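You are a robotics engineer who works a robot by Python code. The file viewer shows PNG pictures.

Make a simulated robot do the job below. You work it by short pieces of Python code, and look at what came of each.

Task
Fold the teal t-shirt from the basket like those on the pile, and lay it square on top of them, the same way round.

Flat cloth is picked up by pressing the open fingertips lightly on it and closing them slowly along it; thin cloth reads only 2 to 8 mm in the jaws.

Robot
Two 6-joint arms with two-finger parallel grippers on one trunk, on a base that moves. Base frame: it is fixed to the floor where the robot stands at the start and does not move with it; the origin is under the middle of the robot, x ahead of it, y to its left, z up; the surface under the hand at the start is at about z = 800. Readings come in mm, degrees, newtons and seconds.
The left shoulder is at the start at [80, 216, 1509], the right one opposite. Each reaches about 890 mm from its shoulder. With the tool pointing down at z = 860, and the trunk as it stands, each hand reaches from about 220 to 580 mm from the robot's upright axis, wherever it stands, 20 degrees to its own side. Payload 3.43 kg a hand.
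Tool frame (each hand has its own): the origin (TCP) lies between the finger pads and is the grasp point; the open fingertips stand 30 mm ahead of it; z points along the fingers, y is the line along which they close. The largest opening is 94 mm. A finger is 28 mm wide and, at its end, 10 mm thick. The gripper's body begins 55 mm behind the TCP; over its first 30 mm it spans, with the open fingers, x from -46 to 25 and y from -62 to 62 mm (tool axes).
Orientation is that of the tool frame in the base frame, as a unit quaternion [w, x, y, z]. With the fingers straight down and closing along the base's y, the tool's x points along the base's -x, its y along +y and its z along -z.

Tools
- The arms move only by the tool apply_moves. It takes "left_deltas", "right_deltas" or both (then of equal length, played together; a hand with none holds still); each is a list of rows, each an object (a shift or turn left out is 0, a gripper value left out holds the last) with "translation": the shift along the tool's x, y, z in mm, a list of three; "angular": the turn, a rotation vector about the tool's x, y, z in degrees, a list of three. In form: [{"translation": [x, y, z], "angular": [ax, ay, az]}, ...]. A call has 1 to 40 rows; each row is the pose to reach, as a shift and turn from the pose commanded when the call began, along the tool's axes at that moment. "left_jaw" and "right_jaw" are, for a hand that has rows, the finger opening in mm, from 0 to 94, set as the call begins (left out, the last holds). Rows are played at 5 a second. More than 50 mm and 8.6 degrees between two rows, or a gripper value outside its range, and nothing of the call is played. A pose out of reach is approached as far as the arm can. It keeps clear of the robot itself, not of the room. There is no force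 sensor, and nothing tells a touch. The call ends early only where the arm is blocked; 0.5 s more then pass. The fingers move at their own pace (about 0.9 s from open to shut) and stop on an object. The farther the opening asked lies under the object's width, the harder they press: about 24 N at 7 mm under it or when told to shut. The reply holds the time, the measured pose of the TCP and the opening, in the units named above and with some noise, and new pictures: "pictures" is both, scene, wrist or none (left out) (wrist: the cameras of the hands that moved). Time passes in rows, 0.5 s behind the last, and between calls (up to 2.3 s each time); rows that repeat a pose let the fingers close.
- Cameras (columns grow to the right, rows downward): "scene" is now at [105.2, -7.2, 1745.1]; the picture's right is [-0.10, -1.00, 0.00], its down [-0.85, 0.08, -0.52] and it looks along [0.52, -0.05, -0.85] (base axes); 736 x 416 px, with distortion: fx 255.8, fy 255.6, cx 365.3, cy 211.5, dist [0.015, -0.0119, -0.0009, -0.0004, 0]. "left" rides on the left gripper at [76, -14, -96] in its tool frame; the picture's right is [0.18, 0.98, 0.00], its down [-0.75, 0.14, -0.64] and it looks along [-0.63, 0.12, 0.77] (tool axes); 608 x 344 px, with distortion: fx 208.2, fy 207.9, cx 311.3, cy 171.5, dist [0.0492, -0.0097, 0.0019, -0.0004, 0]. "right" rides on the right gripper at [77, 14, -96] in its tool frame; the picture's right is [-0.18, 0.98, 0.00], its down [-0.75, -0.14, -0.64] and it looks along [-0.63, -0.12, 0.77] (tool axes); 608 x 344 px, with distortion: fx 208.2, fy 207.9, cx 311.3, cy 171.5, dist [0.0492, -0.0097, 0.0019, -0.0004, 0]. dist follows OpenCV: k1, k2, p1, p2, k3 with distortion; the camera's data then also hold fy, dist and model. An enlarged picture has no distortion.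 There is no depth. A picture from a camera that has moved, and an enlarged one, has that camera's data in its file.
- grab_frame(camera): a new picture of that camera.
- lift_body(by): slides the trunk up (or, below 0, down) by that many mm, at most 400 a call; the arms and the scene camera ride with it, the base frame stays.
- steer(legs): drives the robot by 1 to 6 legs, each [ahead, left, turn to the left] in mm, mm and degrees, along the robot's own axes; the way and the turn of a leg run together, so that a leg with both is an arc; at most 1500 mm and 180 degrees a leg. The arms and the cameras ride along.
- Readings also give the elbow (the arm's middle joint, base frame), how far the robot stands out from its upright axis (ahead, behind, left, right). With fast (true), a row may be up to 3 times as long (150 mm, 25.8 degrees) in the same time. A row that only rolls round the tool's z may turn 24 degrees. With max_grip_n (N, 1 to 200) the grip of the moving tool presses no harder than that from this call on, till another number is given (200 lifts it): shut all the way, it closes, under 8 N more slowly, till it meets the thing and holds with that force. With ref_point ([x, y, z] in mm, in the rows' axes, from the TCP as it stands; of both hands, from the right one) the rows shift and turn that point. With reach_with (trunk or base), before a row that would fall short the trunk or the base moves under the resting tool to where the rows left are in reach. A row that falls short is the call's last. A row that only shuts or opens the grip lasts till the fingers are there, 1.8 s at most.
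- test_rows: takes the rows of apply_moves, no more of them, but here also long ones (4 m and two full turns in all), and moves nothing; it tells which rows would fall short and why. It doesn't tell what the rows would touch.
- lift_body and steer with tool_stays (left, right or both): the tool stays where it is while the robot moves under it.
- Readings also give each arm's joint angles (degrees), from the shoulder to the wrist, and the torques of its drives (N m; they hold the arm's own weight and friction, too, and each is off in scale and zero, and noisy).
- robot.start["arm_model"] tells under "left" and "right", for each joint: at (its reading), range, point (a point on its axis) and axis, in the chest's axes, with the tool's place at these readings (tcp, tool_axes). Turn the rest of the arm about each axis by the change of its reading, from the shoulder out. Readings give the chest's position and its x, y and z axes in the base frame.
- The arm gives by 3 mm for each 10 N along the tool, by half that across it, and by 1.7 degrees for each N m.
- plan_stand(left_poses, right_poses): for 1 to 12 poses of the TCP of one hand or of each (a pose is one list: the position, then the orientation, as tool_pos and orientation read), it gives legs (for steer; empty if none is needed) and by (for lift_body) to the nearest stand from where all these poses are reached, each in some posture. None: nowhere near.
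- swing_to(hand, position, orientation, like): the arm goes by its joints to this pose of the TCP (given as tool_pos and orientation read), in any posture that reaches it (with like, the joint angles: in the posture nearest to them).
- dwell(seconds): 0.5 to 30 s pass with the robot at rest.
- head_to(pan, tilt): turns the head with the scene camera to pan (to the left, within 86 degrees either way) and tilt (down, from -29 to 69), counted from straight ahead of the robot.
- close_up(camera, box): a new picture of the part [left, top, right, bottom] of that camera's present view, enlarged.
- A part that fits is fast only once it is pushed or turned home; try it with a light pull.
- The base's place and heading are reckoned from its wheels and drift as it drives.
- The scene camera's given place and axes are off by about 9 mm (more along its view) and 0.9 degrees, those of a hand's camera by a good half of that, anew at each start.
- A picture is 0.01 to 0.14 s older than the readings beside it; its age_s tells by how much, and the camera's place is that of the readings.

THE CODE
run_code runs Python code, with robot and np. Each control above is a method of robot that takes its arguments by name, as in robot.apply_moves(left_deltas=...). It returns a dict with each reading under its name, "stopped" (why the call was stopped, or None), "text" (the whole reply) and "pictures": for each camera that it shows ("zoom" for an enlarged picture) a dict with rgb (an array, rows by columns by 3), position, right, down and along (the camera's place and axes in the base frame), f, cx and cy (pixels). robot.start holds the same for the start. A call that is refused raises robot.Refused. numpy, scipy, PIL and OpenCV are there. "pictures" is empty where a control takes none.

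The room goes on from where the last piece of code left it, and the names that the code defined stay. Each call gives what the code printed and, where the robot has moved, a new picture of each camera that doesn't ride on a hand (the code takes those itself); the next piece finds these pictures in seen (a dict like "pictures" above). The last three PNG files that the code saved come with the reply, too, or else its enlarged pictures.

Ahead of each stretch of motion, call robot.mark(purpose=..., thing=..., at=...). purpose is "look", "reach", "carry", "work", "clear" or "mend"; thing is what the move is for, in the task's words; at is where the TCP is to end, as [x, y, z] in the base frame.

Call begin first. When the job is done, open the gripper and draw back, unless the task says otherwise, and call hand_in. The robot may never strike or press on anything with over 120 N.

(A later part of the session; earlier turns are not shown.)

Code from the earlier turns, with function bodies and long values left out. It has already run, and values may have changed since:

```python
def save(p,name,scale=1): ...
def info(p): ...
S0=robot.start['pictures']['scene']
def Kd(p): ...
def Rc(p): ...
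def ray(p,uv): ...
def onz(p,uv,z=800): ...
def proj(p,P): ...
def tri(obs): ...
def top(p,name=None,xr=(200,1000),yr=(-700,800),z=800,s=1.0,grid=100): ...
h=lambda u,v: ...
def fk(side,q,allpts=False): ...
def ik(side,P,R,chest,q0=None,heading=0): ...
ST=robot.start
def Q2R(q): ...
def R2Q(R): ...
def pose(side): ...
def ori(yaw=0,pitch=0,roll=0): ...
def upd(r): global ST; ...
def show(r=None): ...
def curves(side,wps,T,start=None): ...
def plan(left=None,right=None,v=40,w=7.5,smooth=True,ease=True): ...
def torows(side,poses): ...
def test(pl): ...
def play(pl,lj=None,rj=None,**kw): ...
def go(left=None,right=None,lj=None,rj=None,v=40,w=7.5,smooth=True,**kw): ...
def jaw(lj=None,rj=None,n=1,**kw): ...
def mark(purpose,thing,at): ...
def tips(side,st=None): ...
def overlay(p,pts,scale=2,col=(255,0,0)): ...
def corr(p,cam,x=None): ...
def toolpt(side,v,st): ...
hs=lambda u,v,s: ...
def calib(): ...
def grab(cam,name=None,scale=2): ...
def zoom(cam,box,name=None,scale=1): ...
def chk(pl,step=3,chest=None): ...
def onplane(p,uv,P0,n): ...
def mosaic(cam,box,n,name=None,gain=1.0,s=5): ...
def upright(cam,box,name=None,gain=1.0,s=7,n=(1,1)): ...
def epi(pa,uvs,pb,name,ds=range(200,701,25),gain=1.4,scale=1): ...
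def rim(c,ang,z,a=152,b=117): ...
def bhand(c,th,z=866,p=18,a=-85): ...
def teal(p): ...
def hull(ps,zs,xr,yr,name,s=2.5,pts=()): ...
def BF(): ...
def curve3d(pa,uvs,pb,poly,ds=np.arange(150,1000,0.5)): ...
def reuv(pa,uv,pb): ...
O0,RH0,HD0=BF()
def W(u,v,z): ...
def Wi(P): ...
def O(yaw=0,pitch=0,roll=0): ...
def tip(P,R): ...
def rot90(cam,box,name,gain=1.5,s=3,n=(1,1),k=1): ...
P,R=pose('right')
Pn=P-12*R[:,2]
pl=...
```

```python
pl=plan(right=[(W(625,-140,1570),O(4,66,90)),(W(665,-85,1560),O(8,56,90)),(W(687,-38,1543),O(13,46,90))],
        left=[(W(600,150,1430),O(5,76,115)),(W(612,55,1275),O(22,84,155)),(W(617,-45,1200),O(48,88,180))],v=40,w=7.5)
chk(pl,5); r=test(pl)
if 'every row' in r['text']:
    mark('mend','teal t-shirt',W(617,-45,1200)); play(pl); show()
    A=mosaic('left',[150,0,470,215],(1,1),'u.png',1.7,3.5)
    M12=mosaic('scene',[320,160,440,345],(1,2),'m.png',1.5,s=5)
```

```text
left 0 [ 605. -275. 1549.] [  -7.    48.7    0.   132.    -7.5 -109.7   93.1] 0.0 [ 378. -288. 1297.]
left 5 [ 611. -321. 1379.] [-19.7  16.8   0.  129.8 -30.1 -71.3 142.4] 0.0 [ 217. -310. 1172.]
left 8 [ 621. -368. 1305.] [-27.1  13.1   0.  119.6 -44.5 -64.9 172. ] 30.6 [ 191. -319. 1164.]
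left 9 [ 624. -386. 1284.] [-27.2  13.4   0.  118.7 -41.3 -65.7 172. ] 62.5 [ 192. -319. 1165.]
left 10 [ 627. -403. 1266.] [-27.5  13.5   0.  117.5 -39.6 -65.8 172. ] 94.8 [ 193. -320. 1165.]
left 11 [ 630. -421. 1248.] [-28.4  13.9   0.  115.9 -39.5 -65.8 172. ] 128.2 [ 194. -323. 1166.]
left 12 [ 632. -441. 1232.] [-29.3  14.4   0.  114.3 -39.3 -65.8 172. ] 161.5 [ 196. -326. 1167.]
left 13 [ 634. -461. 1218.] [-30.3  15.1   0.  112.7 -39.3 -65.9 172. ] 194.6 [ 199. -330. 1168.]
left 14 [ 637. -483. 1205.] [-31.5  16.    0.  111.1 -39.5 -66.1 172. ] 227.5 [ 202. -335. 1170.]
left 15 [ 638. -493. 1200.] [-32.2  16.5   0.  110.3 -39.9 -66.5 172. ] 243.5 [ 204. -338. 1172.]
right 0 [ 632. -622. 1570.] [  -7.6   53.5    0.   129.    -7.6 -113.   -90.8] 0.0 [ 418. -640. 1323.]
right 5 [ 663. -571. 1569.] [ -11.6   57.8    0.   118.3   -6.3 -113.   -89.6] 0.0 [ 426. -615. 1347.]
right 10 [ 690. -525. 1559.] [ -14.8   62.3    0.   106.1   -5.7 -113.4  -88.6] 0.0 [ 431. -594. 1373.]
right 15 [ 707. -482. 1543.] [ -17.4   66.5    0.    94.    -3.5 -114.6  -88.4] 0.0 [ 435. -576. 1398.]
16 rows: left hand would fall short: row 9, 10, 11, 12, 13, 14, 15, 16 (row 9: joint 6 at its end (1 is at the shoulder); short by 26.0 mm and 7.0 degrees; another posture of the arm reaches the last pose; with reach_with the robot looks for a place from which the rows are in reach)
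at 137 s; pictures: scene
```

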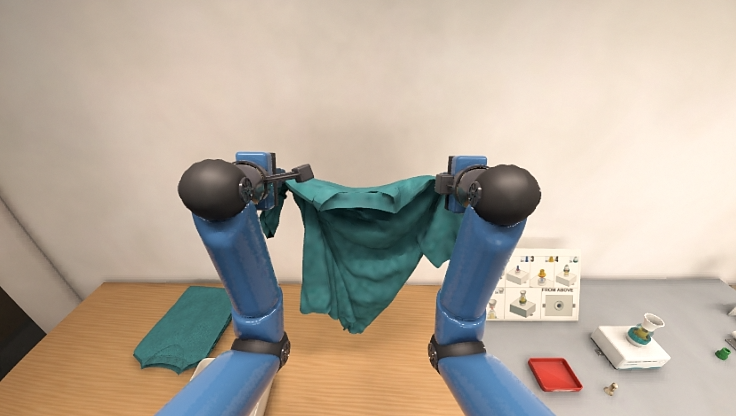

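```python
c=np.array(ST['chest position']); hd=ST['robot x, y, heading'][2]
for P,R in [(W(680,-110,1545),O(-15,52,90)),(W(690,-90,1535),O(-12,52,90)),(W(690,-60,1535),O(-8,52,90))]:
    print(Wi(P),ik('right',P,R,c,ST['right_joint angles'],hd))
RHp=(W(690,-60,1535),O(-8,52,90))
pl=plan(right=[(W(640,-130,1560),O(-3,63,90)),RHp],left=[(W(610,140,1430),O(0,70,100)),(W(630,70,1300),O(0,70,115))],v=40,w=7.5)
chk(pl,4); print([round(np.linalg.norm(tip(*a)-tip(*b))) for a,b in zip(pl['left'],pl['right'])]); r=test(pl)
```

```text
[ 680. -110. 1545.] (array([ -18.5,   63.3,    0. ,   99.3,  -28.2, -113.1,  -79.7]), 0.0, array([ 426., -572., 1379.]))
[ 690.  -90. 1535.] (array([ -19.5,   62.7,    0. ,   97.4,  -26.1, -110.5,  -79. ]), 0.0, array([ 422., -567., 1375.]))
[ 690.  -60. 1535.] (array([ -21.7,   63. ,    0. ,   96.2,  -24.5, -109.5,  -79.3]), 0.0, array([ 418., -555., 1377.]))
left 0 [ 606. -276. 1550.] [  -6.8   49.6    0.   131.3   -6.8 -110.8   91.1] 0.0 [ 382. -287. 1302.]
left 4 [ 621. -317. 1411.] [-13.4  26.7   0.  130.8 -12.6 -88.1 107.2] 0.0 [ 275. -304. 1201.]
left 8 [ 643. -378. 1300.] [-21.8  16.3   0.  118.9 -22.1 -68.1 131.4] 0.0 [ 212. -314. 1171.]
right 0 [ 634. -622. 1569.] [  -8.    53.6    0.   128.6   -9.  -113.1  -90.7] 0.0 [ 418. -637. 1324.]
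right 4 [ 672. -568. 1558.] [ -15.4   57.6    0.   114.9  -18.  -111.5  -87.3] 0.0 [ 419. -594. 1346.]
right 8 [ 711. -503. 1535.] [ -21.7   63.     0.    96.2  -24.5 -109.5  -79.3] 0.0 [ 418. -555. 1377.]
[348, 333, 319, 306, 295, 284, 275, 270, 269]
9 rows: every row is in reach
at 137 s; pictures: scene
```

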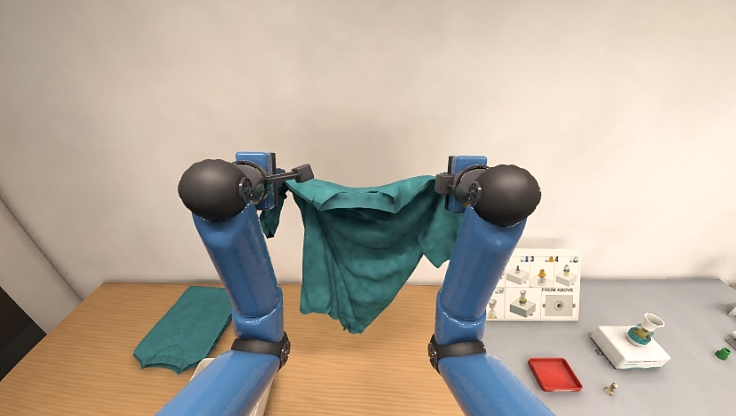

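```python
pl=plan(right=[(W(640,-130,1560),O(-3,63,90)),RHp],left=[(W(610,150,1410),O(0,70,100)),(W(635,40,1245),O(0,72,110))],v=42,w=7.5)
r=test(pl)
if 'every row' in r['text']:
    mark('mend','teal t-shirt',W(635,40,1245)); play(pl); jaw(lj=66)
    pl=plan(left=[(W(565,50,1255),O(0,76,92)),(W(520,20,1200),O(12,86,0))],v=42,w=8); test(pl)
    mark('reach','teal t-shirt',W(620,-60,1200)); play(pl); show()
    U19=upright('left',[150,0,470,215],'u.png',1.6,3.5,(1,1))
    M14=mosaic('scene',[300,160,440,365],(1,2),'m.png',1.5,s=5)
```

```text
10 rows: every row is in reach
15 rows: every row is in reach
left [537.1, -435.3, 1197.9] open 66.3 q [-44.4, -1.7, 0.0, 110.5, -74.2, -60.2, 66.1] tq [-0.57, 8.62, -0.73, 7.57, -0.85, 0.48, -0.05] elb [103.9, -287.8, 1146.3]
right [711.7, -505.2, 1534.8] open 2.6 q [-21.5, 62.8, 0.0, 97.1, -23.6, -109.9, -79.5] tq [-0.46, 14.05, -0.19, 4.31, -0.2, 1.19, 0.01] elb [415.7, -557.1, 1377.0]
t 148.3 chest [19.3, -492.9, 1508.2] base [19.0, -490.5, 3.9] head [0.1, 32.1]
at 150 s; pictures: scene, u.png, m.png
```

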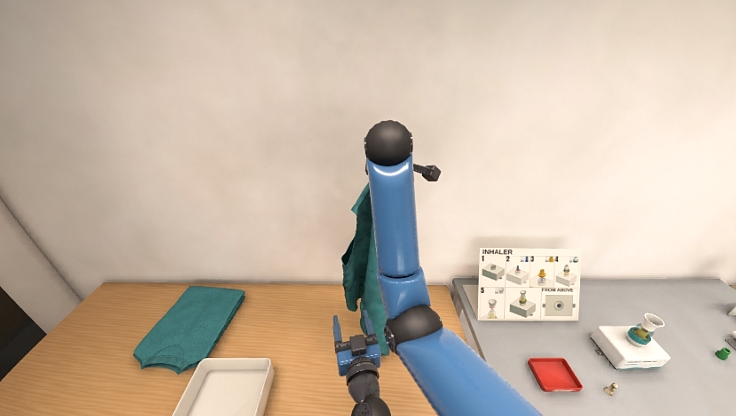

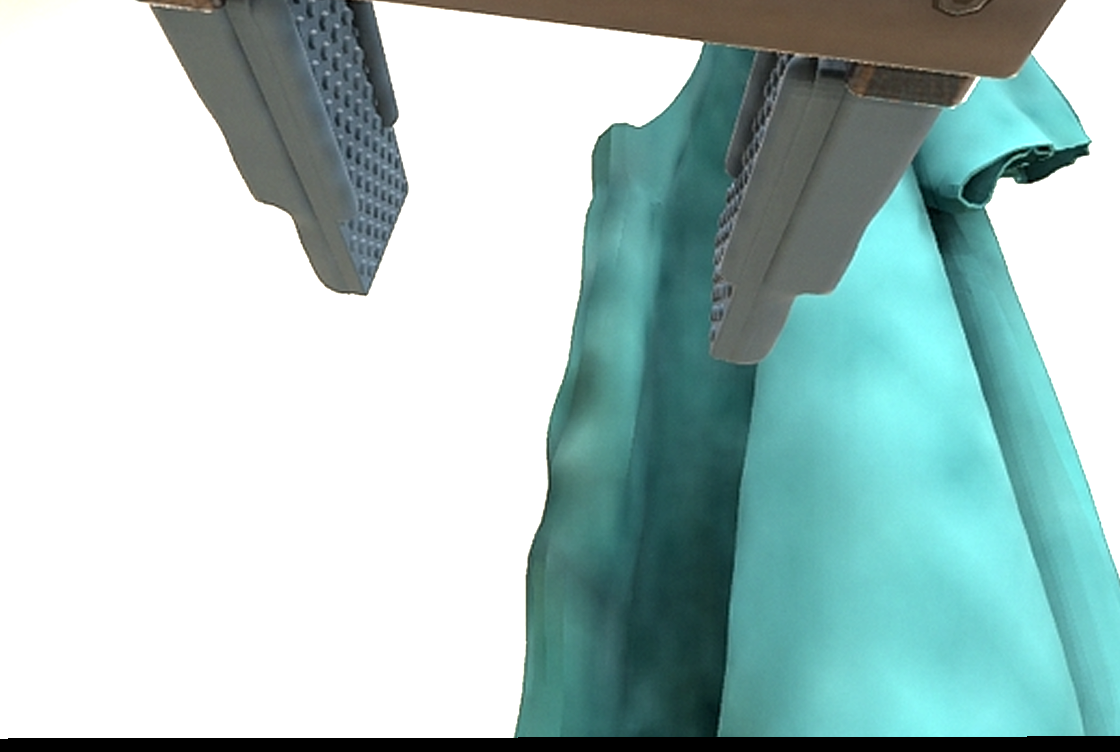

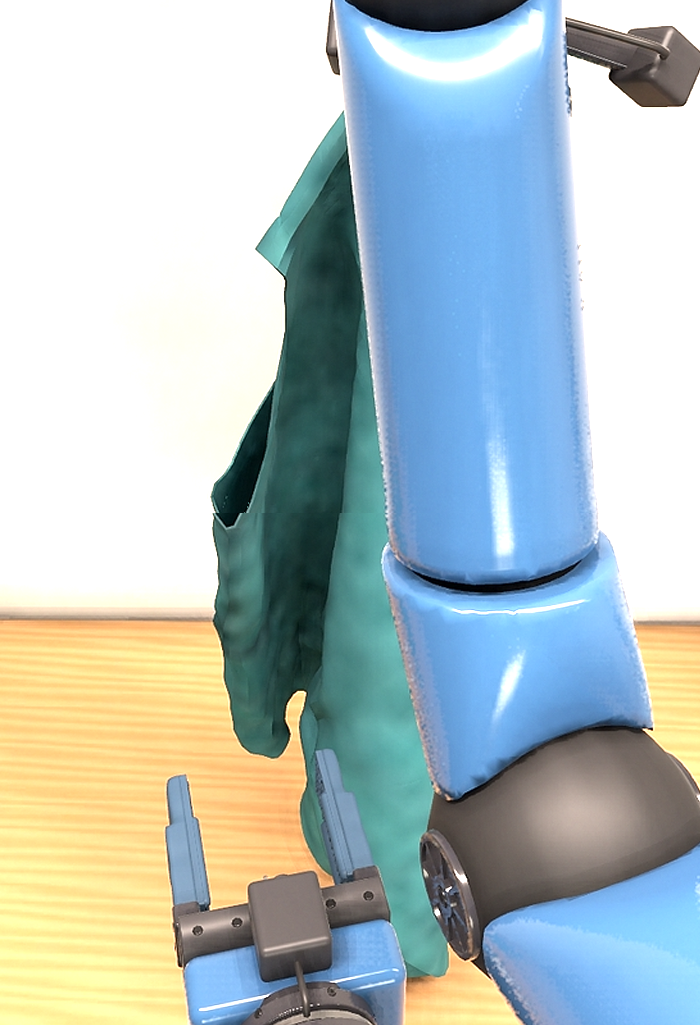

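```python
U20=upright('left',[262,0,352,205],'u.png',1.6,5.5,(1,2))
M15=mosaic('scene',[332,235,372,320],(1,1),'m.png',1.8,s=12)
A=rot90('right',[0,0,608,230],'u2.png',1.5,1.8,(2,1),-1)
```

```text
at 150 s; pictures: u.png, m.png, u2.png
```

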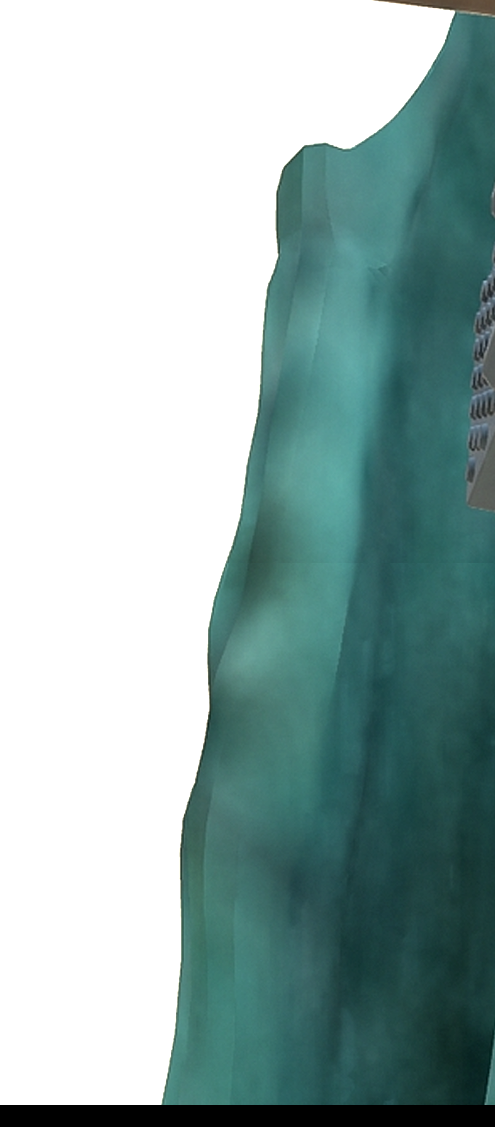

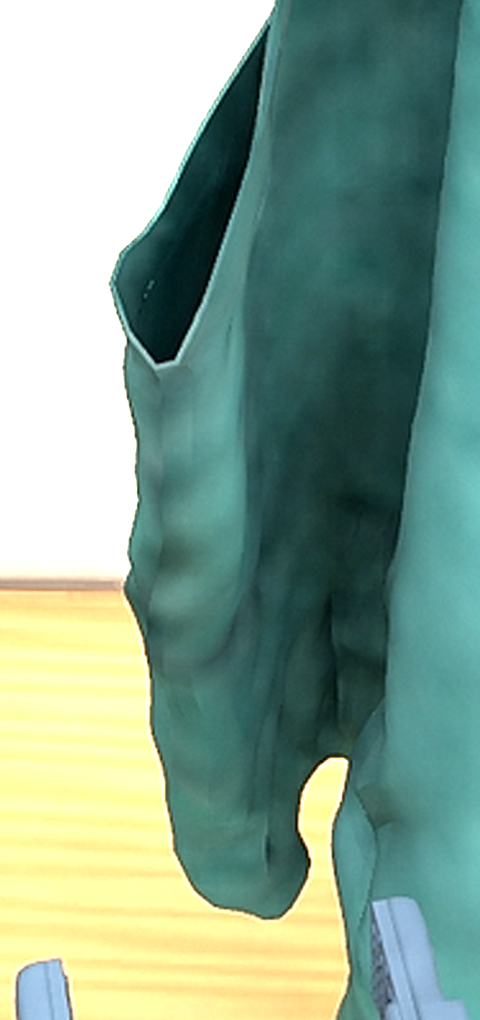

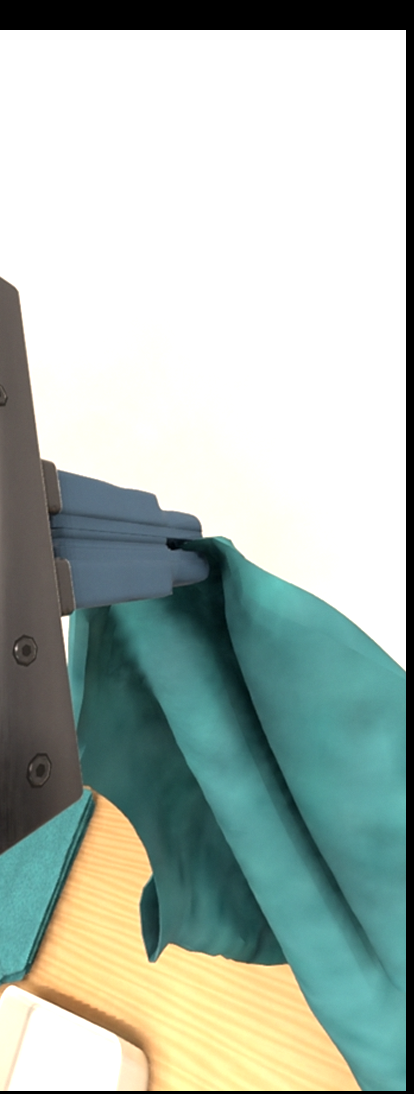

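```python
o=lambda x,y:(y,413-x)
print('tip',tri([(M15,(160,366)),(U20,(305,147)),(A,o(153,961))]))
print('dent',tri([(M15,(180,560)),(U20,(265,535))]))
print('dent2',tri([(M15,(165,665)),(U20,(225,730))]))
prof=[o(168,945),o(200,953),o(240,958),o(265,963),o(288,964)]
E=curve3d(U20,[(300,260),(285,370),(265,490),(245,600),(222,690),(208,800),(203,900)],A,prof,np.arange(150,500,.5))
print(proj(M15,E).round())
```

```text
tip (array([ 646.16404907, -405.85774825, 1297.84135213]), [1.8, 0.4, 2.1])
dent (array([ 669.37028638, -404.19003412, 1212.3960804 ]), [0.2, 0.2])
dent2 (array([ 670.13382573, -400.99969928, 1174.1436269 ]), [1.9, 1.9])
(300, 260) [ 658. -405. 1274.] 0.3
(285, 370) [ 663. -404. 1248.] 0.1
(265, 490) [ 669. -403. 1222.] 0.2
(245, 600) [ 674. -401. 1200.] 0.3
(222, 690) [ 677. -398. 1183.] 0.4
(208, 800) [ 682. -398. 1164.] 0.3
(203, 900) [ 686. -399. 1148.] 0.4
[[172. 410.]
 [175. 474.]
 [174. 533.]
 [172. 580.]
 [165. 616.]
 [168. 654.]
 [177. 686.]]
at 150 s; pictures: none, as the robot has not moved
```

```python
Rl=ori(-2,88); zt=Rl[:,2]; G3=np.array([675,-405,1172.])-6*zt
pl=plan(left=[(G3-55*zt,Rl),(G3,Rl)],v=[35,22],w=6); r=test(pl)
if 'every row' in r['text']:
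    play(pl,lj=54); show()
    U21=upright('left',[190,0,450,215],'u.png',1.8,3.8,(1,1))
    M15=mosaic('scene',[325,240,395,335],(1,1),'m.png',1.7,s=9)
    A=rot90('right',[440,80,608,200],'u2.png',1.7,5,(1,1),-1)
```

```text
7 rows: every row is in reach
left [668.2, -402.8, 1171.6] open 54.3 q [-21.8, 6.9, 0.0, 94.7, -50.4, -20.9, 49.1] tq [-0.54, 11.63, -0.81, 8.21, -0.18, 0.7, -0.14] elb [159.2, -299.3, 1153.8]
right [711.7, -505.0, 1534.8] open 2.6 q [-21.5, 62.8, 0.0, 97.1, -23.6, -109.9, -79.5] tq [-0.76, 13.86, -0.03, 4.38, -0.22, 1.11, -0.03] elb [415.7, -557.1, 1377.0]
t 152.0 chest [19.3, -492.7, 1508.2] base [19.0, -490.5, 3.9] head [0.1, 32.1]
at 152 s; pictures: scene, u.png, m.png, u2.png
```

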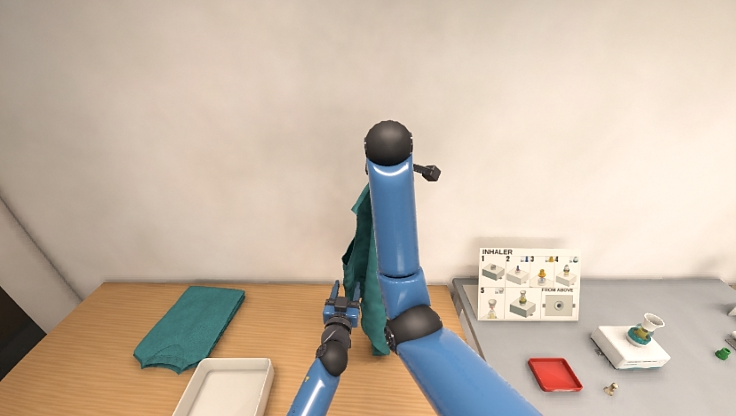

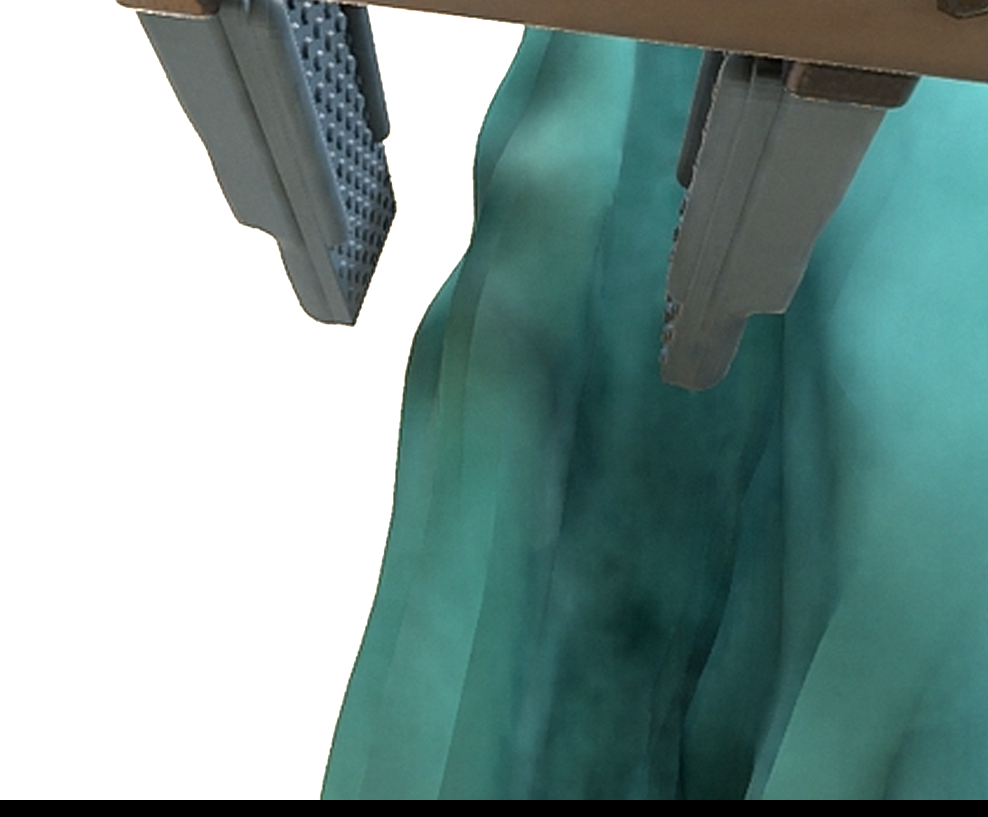

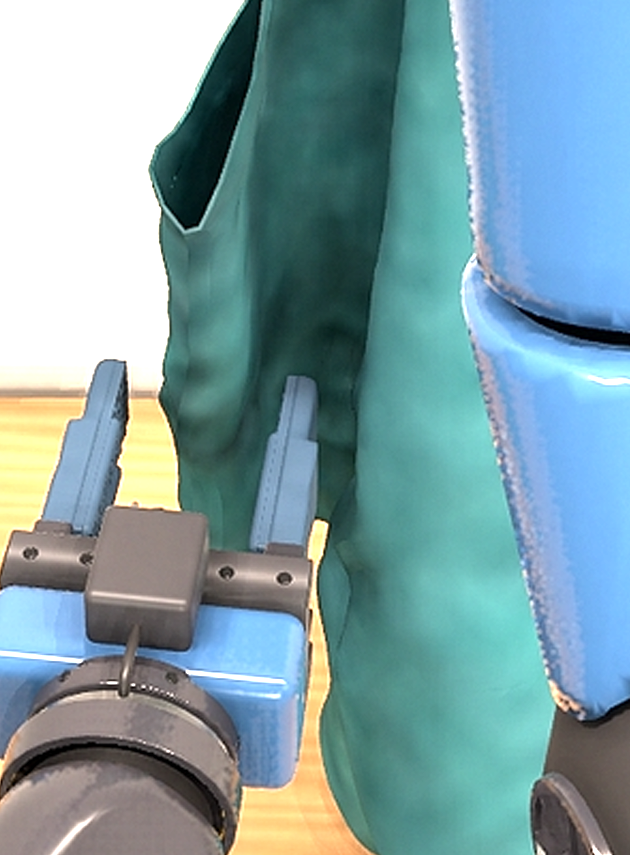

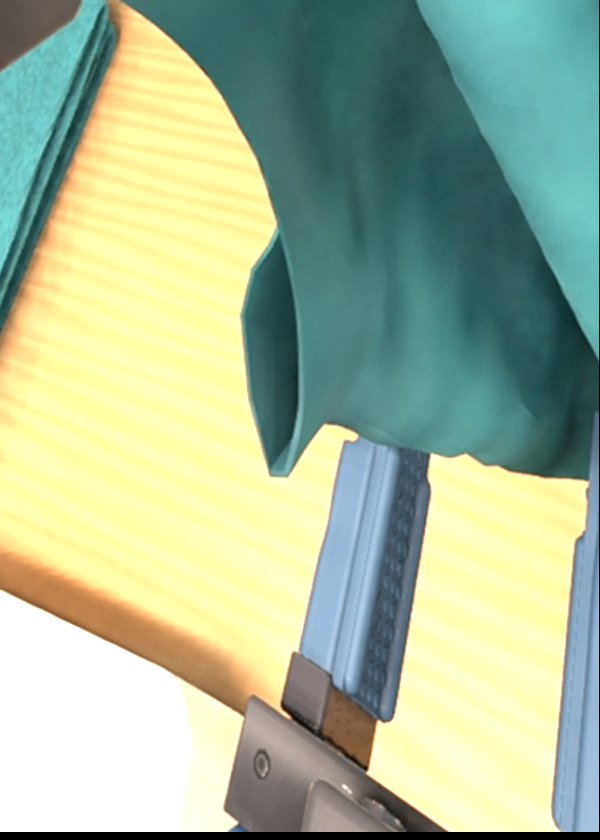

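```python
P,R=pose('left'); play({'left':[(P+5*R[:,2],R)]*4},lj=0); show()
pl=plan(right=[(W(670,-105,1545),O(-6,56,90)),(W(635,-150,1555),O(-3,63,90)),(W(610,-183,1560),O(0,68,90))],
        left=[(W(630,110,1265),O(-4,82,-25)),(W(615,170,1410),O(-2,75,-62)),(W(610,183,1560),O(0,68,-90))],v=38,w=7)
print([round(np.linalg.norm(tip(*a)-tip(*b))) for a,b in zip(pl['left'],pl['right'])]); r=test(pl)
if 'every row' in r['text'] and ST['left_opening']>1:
    mark('work','teal t-shirt',W(610,183,1560)); play(pl); show()
    M13=mosaic('scene',[215,130,515,400],(2,3),'m.png',1.3,s=3.6)
```

```text
left [671.5, -403.9, 1172.3] open 2.6 q [-21.7, 7.6, 0.0, 93.7, -50.3, -20.7, 49.1] tq [-0.21, 11.72, -0.92, 8.37, -0.21, 0.77, -0.11] elb [163.2, -294.9, 1153.4]
right [711.5, -505.1, 1534.9] open 2.6 q [-21.5, 62.8, 0.0, 97.1, -23.6, -109.9, -79.5] tq [-0.39, 14.17, 0.28, 4.39, -0.18, 1.14, -0.01] elb [415.7, -557.1, 1377.0]
t 153.1 chest [19.0, -492.7, 1508.2] base [18.9, -490.5, 3.9] head [0.1, 32.1]
[358, 352, 348, 346, 344, 344, 345, 347, 349, 350, 350, 353, 357, 363, 366]
15 rows: every row is in reach
left [616.6, -265.8, 1561.8] open 2.6 q [-4.8, 53.1, 0.0, 128.0, -4.7, -113.2, -90.0] tq [0.07, 17.4, -0.89, 2.16, 0.11, 1.37, -0.13] elb [393.7, -276.5, 1319.9]
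right [639.4, -630.0, 1561.4] open 2.6 q [-6.3, 53.0, 0.0, 128.2, -6.4, -113.3, -90.2] tq [-0.08, 11.59, 0.26, 1.95, -0.17, 1.29, -0.08] elb [419.3, -647.8, 1319.2]
t 156.9 chest [19.2, -492.3, 1508.2] base [18.9, -490.5, 3.9] head [0.1, 32.1]
at 160 s; pictures: scene, m.png
```

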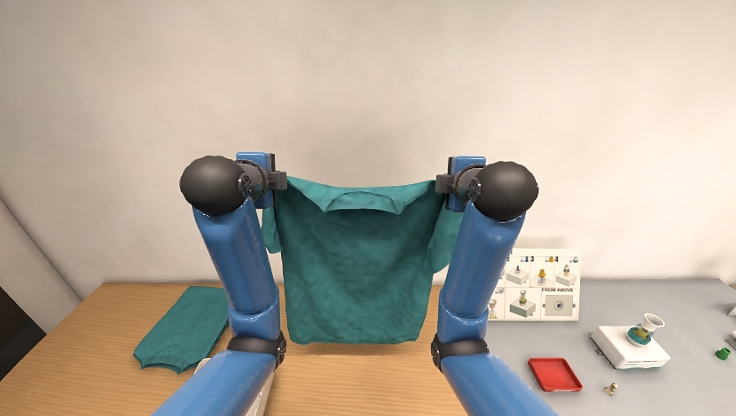

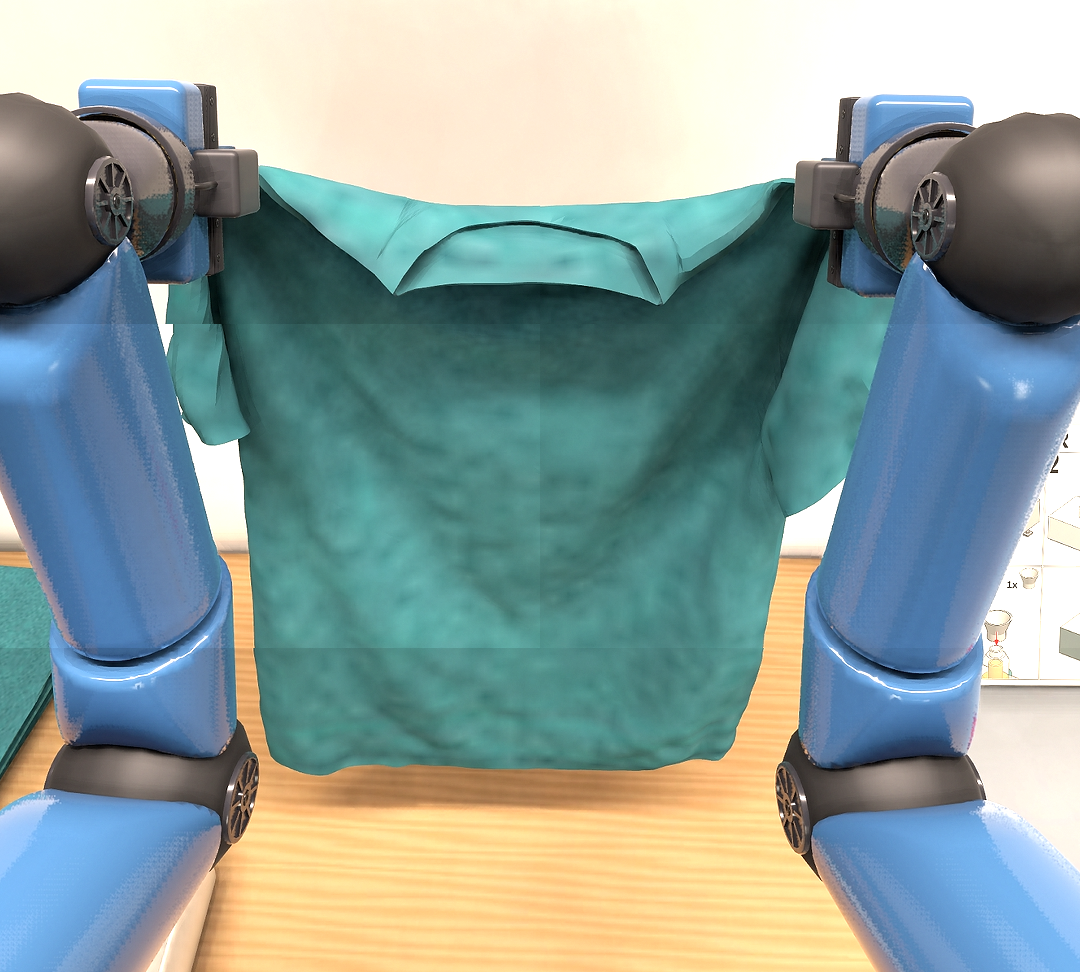

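```python
for u in(620,645,670): print(u,Wi(onplane(M13,[(268,755),(500,770),(735,750),(398,295),(662,304),(785,515),(240,440)],W(u,0,0),RH0[:,0])).round().tolist())
S9=grab('scene')
print('far edge',Wi(onz(S9,[(105,283),(200,283),(445,285)])).round())
print('right edge',Wi(onz(S9,[(447,286),(489,415)])).round())
print('front edge (start)',Wi(onz(corr(S0,'scene'),[(250,329),(370,307),(520,282),(583,270)])).round(), Wi(onz(corr(S0,'scene'),[(506,141)])).round())
print('pile',Wi(onz(S9,[(189,287),(244,290)],835)).round(), Wi([[927,385,0],[920,120,0]]).round())
A=rot90('left',[0,0,608,230],'u2.png',1.5,2.0,(2,1),1)
```

```text
620 [[620.0, 237.0, 972.0], [620.0, 23.0, 951.0], [620.0, -193.0, 987.0], [620.0, 83.0, 1476.0], [620.0, -85.0, 1472.0], [620.0, -192.0, 1287.0], [620.0, 202.0, 1354.0]]
645 [[645.0, 250.0, 931.0], [645.0, 25.0, 909.0], [645.0, -202.0, 947.0], [645.0, 87.0, 1460.0], [645.0, -89.0, 1456.0], [645.0, -202.0, 1262.0], [645.0, 213.0, 1332.0]]
670 [[670.0, 262.0, 889.0], [670.0, 26.0, 867.0], [670.0, -212.0, 906.0], [670.0, 92.0, 1445.0], [670.0, -93.0, 1440.0], [670.0, -211.0, 1236.0], [670.0, 223.0, 1310.0]]
far edge [[1006. 1265.  800.]
 [1015.  802.  800.]
 [1019. -416.  800.]]
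right edge [[1013. -425.  800.]
 [ 478. -416.  800.]]
front edge (start) [[ 289.  829.  800.]
 [ 297.  418.  800.]
 [ 300. -151.  800.]
 [ 306. -414.  800.]] [[1013. -427.  800.]]
pile [[958. 811. 835.]
 [944. 549. 835.]] [[965. 812.   0.]
 [940. 548.   0.]]
at 161 s; pictures: u2.png
```

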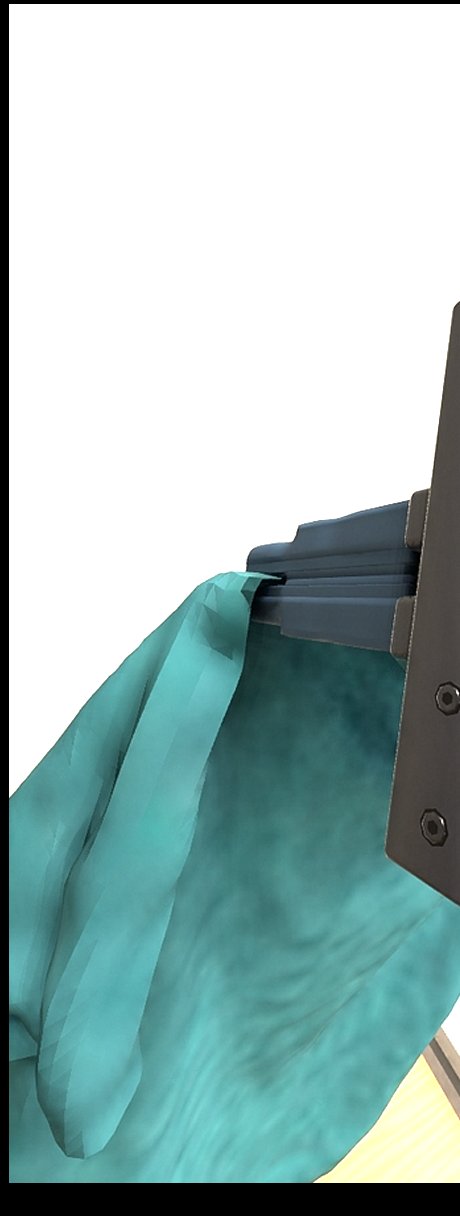

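```python
mark('carry','teal t-shirt',W(900,183,845))
r=upd(robot.steer(legs=[[-350,-15,0]])); show()
def B(u,v,z):
    o,Rh,hd=BF(); return o+Rh@np.array([u,v,z],float)
def OB(yaw=0,pitch=0,roll=0): return ori(BF()[2]+yaw,pitch,roll)
pl=plan(left=[(B(570,186,1450),OB(0,58,-90)),(B(555,186,1290),OB(0,40,-90))],right=[(B(570,-186,1450),OB(0,58,90)),(B(555,-186,1290),OB(0,40,90))],v=40)
chk(pl,4); r=test(pl)
if 'every row' in r['text']:
    play(pl); upd(robot.lift_body(by=-215)); upd(robot.head_to(pan=0,tilt=52)); show(); print(ST['stands out'])
    A=grab('left','l.png'); S10=grab('scene','s.png')
```

```text
left [268.1, -309.4, 1561.4] open 2.6 q [-4.8, 53.0, 0.0, 128.0, -4.7, -113.1, -89.9] tq [-0.26, 17.09, -0.9, 2.29, -0.01, 1.26, -0.17] elb [48.9, -319.7, 1319.2]
right [289.7, -672.0, 1563.0] open 2.6 q [-6.3, 53.1, 0.0, 128.2, -6.4, -113.3, -90.2] tq [-0.06, 11.12, 0.07, 2.06, -0.03, 1.27, -0.08] elb [71.3, -691.0, 1319.0]
t 163.7 chest [-330.4, -531.3, 1509.4] base [-327.2, -533.2, 3.6] head [0.1, 32.1]
left 0 [ 261. -310. 1546.] [  -5.4   50.8    0.   129.8   -5.4 -114.   -89.9] 0.0 [  40. -321. 1309.]
left 1 [ 248. -311. 1514.] [  -5.6   46.2    0.   132.9   -5.5 -115.   -89.8] 1.8 [  23. -321. 1286.]
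left 2 [ 237. -311. 1481.] [  -5.7   41.3    0.   135.3   -5.6 -115.   -89.6] 3.8 [   3. -321. 1262.]
left 3 [ 230. -312. 1447.] [  -5.7   36.9    0.   136.4   -5.4 -115.   -89.3] 2.9 [ -17. -320. 1242.]
left 4 [ 224. -312. 1412.] [  -5.7   33.     0.   136.3   -5.1 -115.   -88.8] 2.7 [ -36. -319. 1226.]
left 5 [ 220. -312. 1378.] [  -5.6   29.4    0.   135.5   -4.7 -115.   -88.4] 1.1 [ -54. -318. 1212.]
left 8 [ 215. -313. 1290.] [  -5.2   21.1    0.   130.6   -3.6 -111.8  -87.3] 0.0 [ -99. -316. 1185.]
right 0 [ 283. -674. 1547.] [  -5.9   51.     0.   129.8   -5.9 -114.4  -90.2] 0.0 [  63. -691. 1310.]
right 1 [ 270. -678. 1514.] [  -5.4   46.2    0.   133.    -5.5 -115.   -90. ] 2.5 [  46. -696. 1286.]
right 2 [ 260. -682. 1481.] [  -5.1   41.3    0.   135.4   -5.  -115.   -89.7] 4.1 [  27. -701. 1262.]
right 3 [ 253. -683. 1447.] [  -4.9   36.9    0.   136.5   -4.7 -115.   -89.4] 3.1 [   7. -705. 1242.]
right 4 [ 248. -683. 1412.] [  -4.9   32.9    0.   136.3   -4.4 -115.   -89. ] 2.7 [ -12. -708. 1225.]
right 8 [ 238. -684. 1290.] [  -4.5   21.1    0.   130.7   -3.1 -111.8  -87.7] 0.0 [ -74. -718. 1185.]
9 rows: left hand would fall short: row 3, 4, 5 (row 3: joint 5 at its end (1 is at the shoulder); short by 34.0 mm and 3.0 degrees; another posture of the arm reaches the last pose; with reach_with the robot looks for a place from which the rows are in reach)
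right hand would fall short: row 3 (row 3: joint 5 at its end (1 is at the shoulder); short by 23.0 mm and 2.0 degrees; another posture of the arm reaches the last pose; with reach_with the robot looks for a place from which the rows are in reach)
at 165 s; pictures: scene
```

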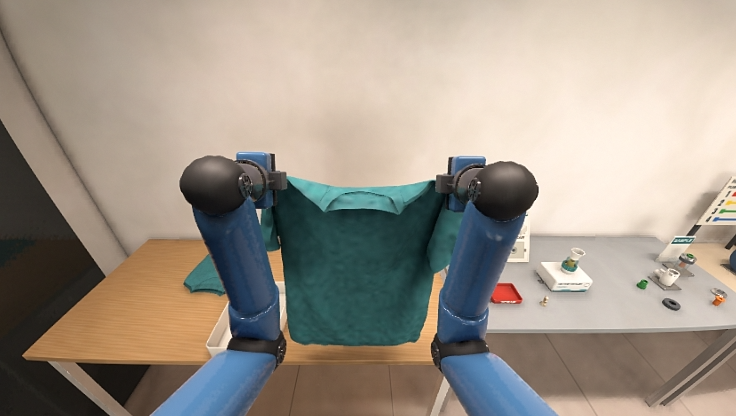

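```python
pl=plan(left=[(B(575,186,1450),OB(0,64,-90)),(B(555,186,1290),OB(0,42,-90))],right=[(B(575,-186,1450),OB(0,64,90)),(B(555,-186,1290),OB(0,42,90))],v=40)
r=test(pl)
if 'every row' in r['text']:
    play(pl); upd(robot.lift_body(by=-215)); upd(robot.head_to(pan=0,tilt=52)); show(); print(ST['stands out'])
    A=grab('left','l.png'); S10=grab('scene','s.png')
```

```text
8 rows: every row is in reach
left [218.5, -313.3, 1076.4] open 2.6 q [-5.0, 20.3, 0.0, 131.6, -3.4, -110.0, -87.4] tq [-0.27, 12.38, -0.96, 5.25, -0.05, 0.92, -0.12] elb [-99.8, -316.1, 966.5]
right [241.2, -684.7, 1075.1] open 2.7 q [-4.8, 19.5, 0.0, 131.8, -3.4, -109.1, -87.3] tq [-0.01, 8.05, -0.18, 5.14, -0.1, 0.92, -0.04] elb [-81.0, -717.6, 965.3]
t 174.3 chest [-328.6, -532.8, 1294.9] base [-326.9, -533.1, 3.6] head [0.1, 52.1]
[588.0, 341.0, 337.0, 339.0]
at 175 s; pictures: scene, l.png, s.png
```

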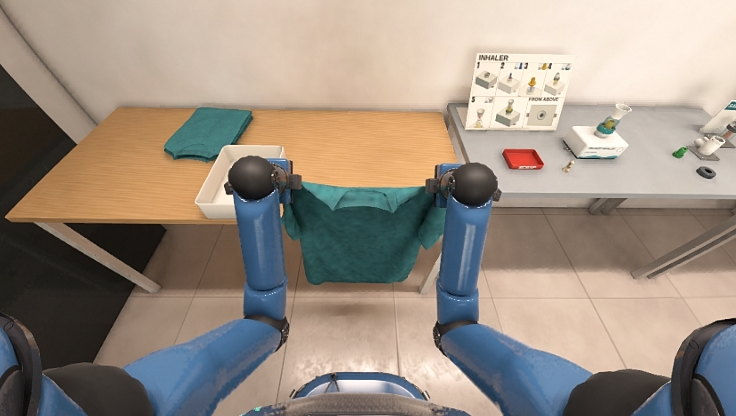

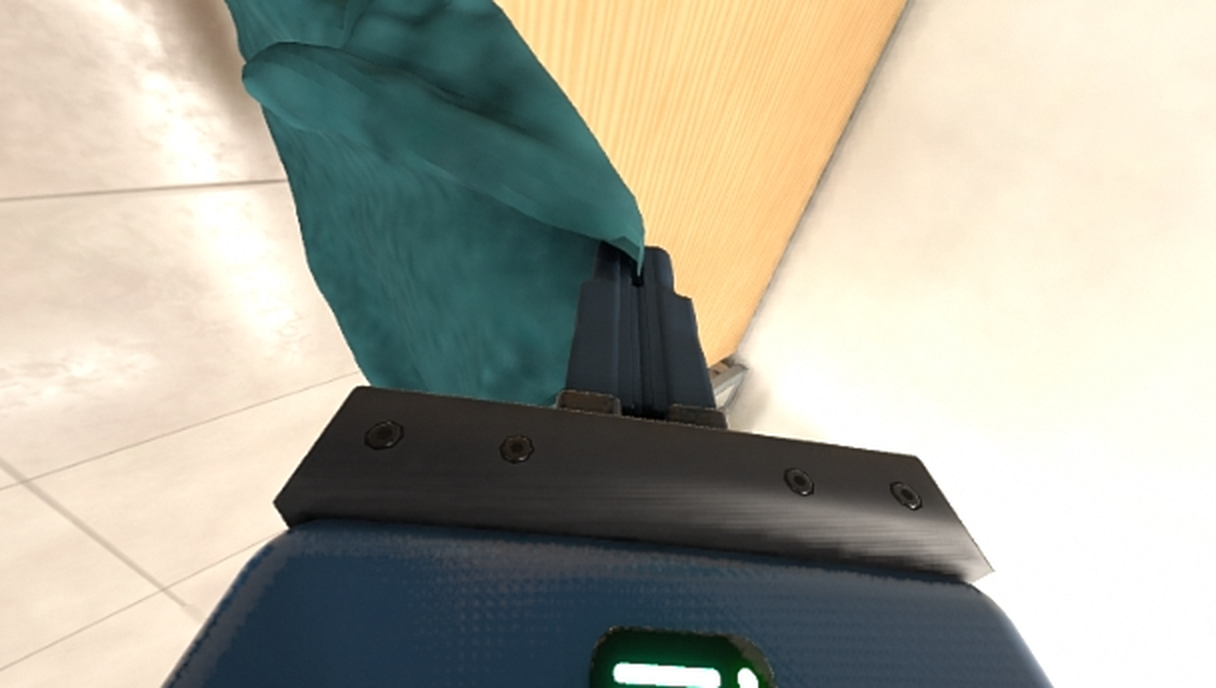

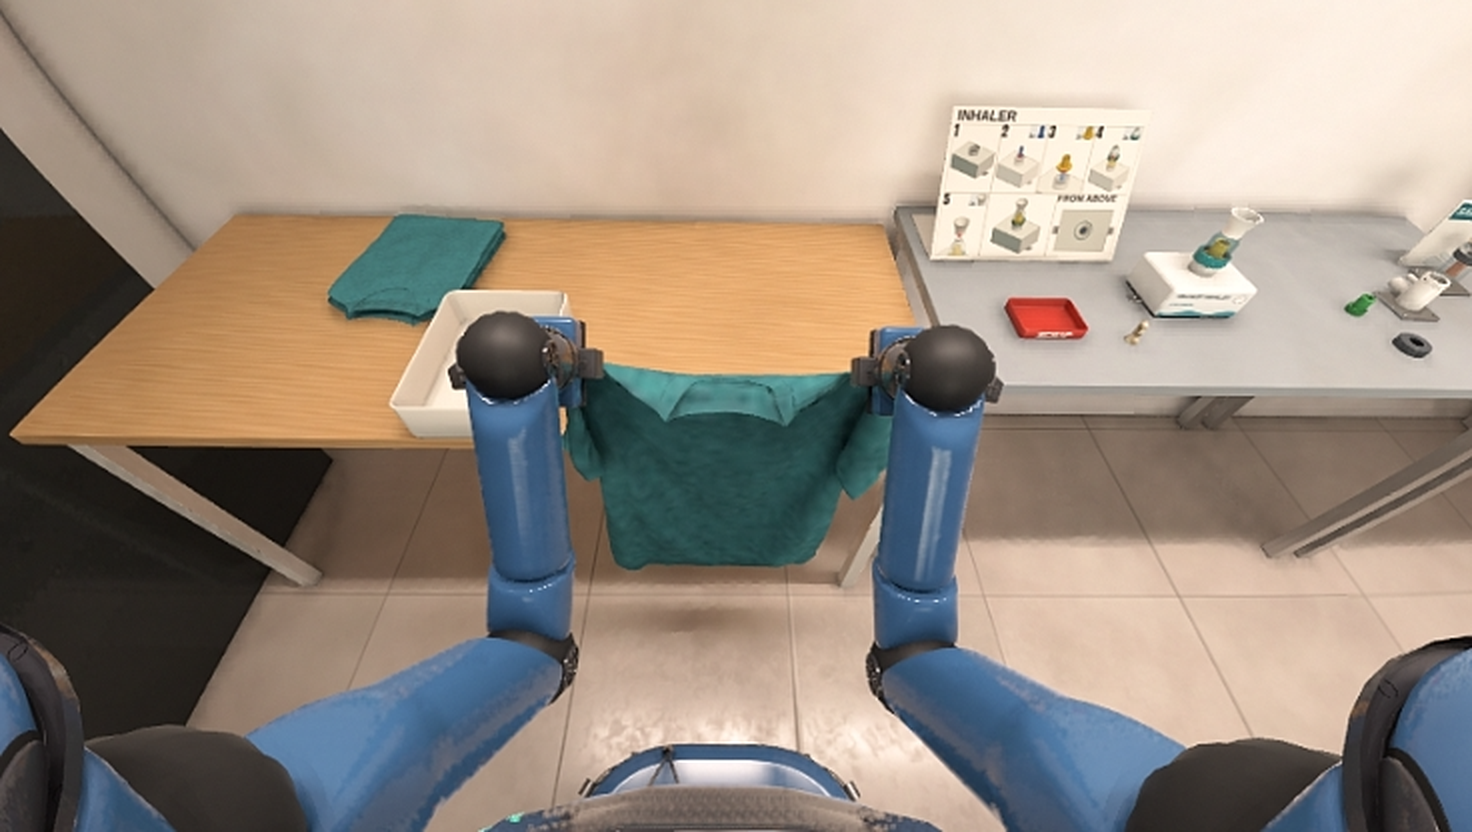

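```python
def Bi(P):
    o,Rh,hd=BF(); return (np.array(P,float)-o)@Rh
print('cam',Bi(S10['position']))
for z in(100,300,600,900,1100): print(z,Bi(onz(S10,[h(720,745),h(858,790),h(585,790),h(720,787)],z)).round().tolist())
print('leg',Wi(onz(S10,[h(839,586),h(853,588),h(310,586)],0)).round())
print('front edge',Wi(onz(S10,[h(10,436),h(300,438),h(470,438)],800)).round(),'far',Wi(onz(S10,[h(235,215),h(600,221),h(885,226)],800)).round())
print('basket',Wi(onz(S10,[h(568,293),h(455,291),h(392,403)],882)).round(), 'base',Wi(BF()[0]))
```

```text
cam [ 1.09733369e+02 -1.47560156e+00  1.54249314e+03]
100 [[257.0, 8.0, 100.0], [171.0, -310.0, 100.0], [167.0, 314.0, 100.0], [175.0, 6.0, 100.0]]
300 [[236.0, 7.0, 300.0], [163.0, -267.0, 300.0], [159.0, 270.0, 300.0], [166.0, 5.0, 300.0]]
600 [[206.0, 5.0, 600.0], [150.0, -203.0, 600.0], [147.0, 205.0, 600.0], [152.0, 4.0, 600.0]]
900 [[175.0, 3.0, 900.0], [137.0, -139.0, 900.0], [135.0, 139.0, 900.0], [139.0, 2.0, 900.0]]
1100 [[155.0, 1.0, 1100.0], [129.0, -96.0, 1100.0], [127.0, 95.0, 1100.0], [130.0, 1.0, 1100.0]]
leg [[ 335. -370.    0.]
 [ 329. -412.    0.]
 [ 324. 1233.    0.]]
front edge [[ 294. 1266.  800.]
 [ 298.  733.  800.]
 [ 302.  436.  800.]] far [[1016. 1273.  800.]
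 [1012.  318.  800.]
 [1006. -433.  800.]]
basket [[607. 303. 882.]
 [608. 530. 882.]
 [312. 536. 882.]] base [-347.99644343  -18.97486124    0.        ]
at 175 s; pictures: none, as the robot has not moved
```

```python
r=upd(robot.steer(legs=[[455,-8,0.3]])); show(); print(Wi(BF()[0]), r['stopped'])
S11=grab('scene','s.png')
```

```text
left [674.9, -294.0, 1075.9] open 2.6 q [-4.9, 20.3, 0.0, 131.6, -3.4, -110.0, -87.5] tq [-0.27, 12.19, -0.97, 5.38, -0.08, 0.98, -0.12] elb [357.5, -294.6, 966.0]
right [695.1, -665.7, 1074.1] open 2.7 q [-4.8, 19.5, 0.0, 131.8, -3.4, -109.2, -87.3] tq [0.24, 8.08, -0.08, 5.25, -0.11, 0.98, -0.08] elb [374.0, -700.4, 966.5]
t 179.3 chest [128.1, -511.2, 1294.1] base [128.3, -513.5, 3.7] head [0.1, 52.1]
[107.48253999 -30.38080968   0.        ] None
at 180 s; pictures: scene, s.png
```

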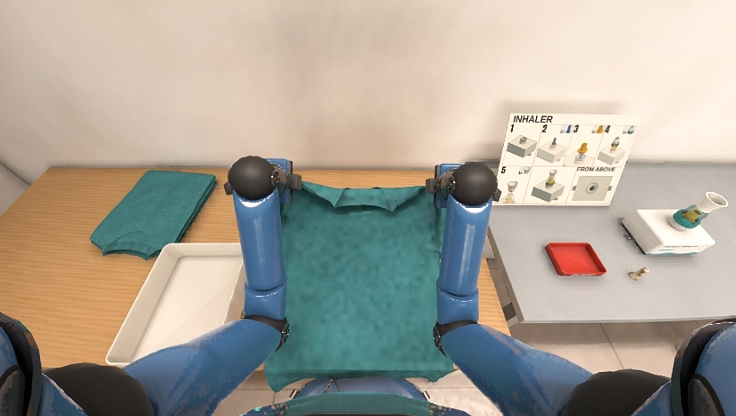

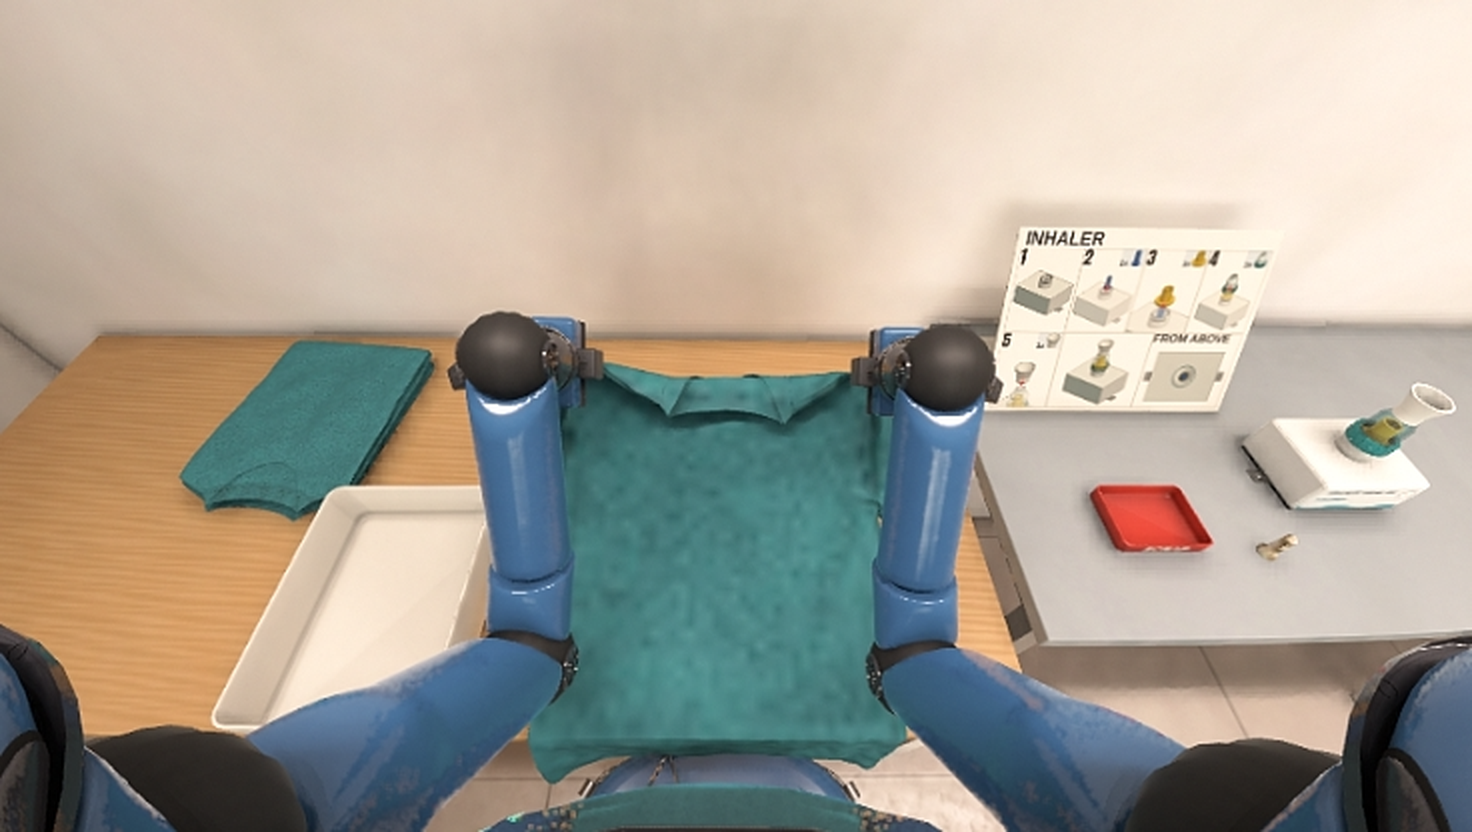

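```python
def T(u,v,z,R): return (W(u,v,z)-30*R[:,2],R)
VC=-30
def both(u,dv,z,p): return T(u,VC+dv,z,O(0,p,-90)),T(u,VC-dv,z,O(0,p,90))
ws=[both(760,187,930,32),both(850,187,855,25),both(900,187,828,24)]
pl=plan(left=[a for a,b in ws],right=[b for a,b in ws],v=28); chk(pl,4); r=test(pl)
if 'every row' in r['text']:
    mark('work','teal t-shirt',ws[-1][0][0]); play(pl); show()
    M16=mosaic('scene',[225,150,505,400],(2,3),'m.png',1.1,s=4)
    A=grab('left','l.png');A2=grab('right','r.png')
```

```text
left 0 [ 680. -293. 1064.] [  -5.3   19.6    0.   129.3   -3.3 -107.9  -87.1] 0.0 [ 350. -295.  965.]
left 4 [ 735. -285.  974.] [ -3.9  20.5   0.  109.6  -2.2 -96.5 -86.9] 0.0 [ 355. -291.  968.]
left 8 [ 813. -279.  902.] [ -3.1  30.8   0.   80.8  -1.5 -84.5 -86.9] 0.0 [ 411. -289. 1002.]
left 12 [ 894. -273.  855.] [ -2.6  49.9   0.   38.4  -1.3 -64.3 -86.9] 0.0 [ 495. -285. 1089.]
right 0 [ 701. -665. 1062.] [  -4.3   18.8    0.   130.1   -3.1 -107.7  -87.2] 0.0 [ 372. -700.  963.]
right 4 [ 760. -658.  973.] [ -3.8  20.5   0.  109.5  -2.  -96.3 -87.1] 0.0 [ 382. -700.  968.]
right 8 [ 839. -652.  902.] [ -3.1  31.1   0.   80.3  -1.3 -84.3 -87.2] 0.0 [ 439. -695. 1003.]
right 12 [ 920. -647.  855.] [ -2.7  50.4   0.   37.4  -1.1 -63.8 -87.2] 0.0 [ 522. -687. 1092.]
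13 rows: every row is in reach
left [893.8, -271.8, 856.6] open 2.6 q [-2.1, 48.6, 0.0, 41.1, -1.3, -65.5, -87.3] tq [-0.33, 22.21, -0.87, 7.2, -0.03, 0.61, -0.11] elb [489.4, -285.0, 1079.8]
right [921.2, -647.6, 857.7] open 2.7 q [-3.1, 50.8, 0.0, 37.1, -1.2, -63.8, -87.3] tq [-0.63, 14.04, -0.08, 7.67, -0.21, 0.43, 0.0] elb [522.9, -684.8, 1093.0]
t 184.7 chest [129.2, -511.6, 1293.9] base [128.4, -513.5, 3.7] head [0.1, 52.1]
at 185 s; pictures: scene, m.png, l.png, r.png
```

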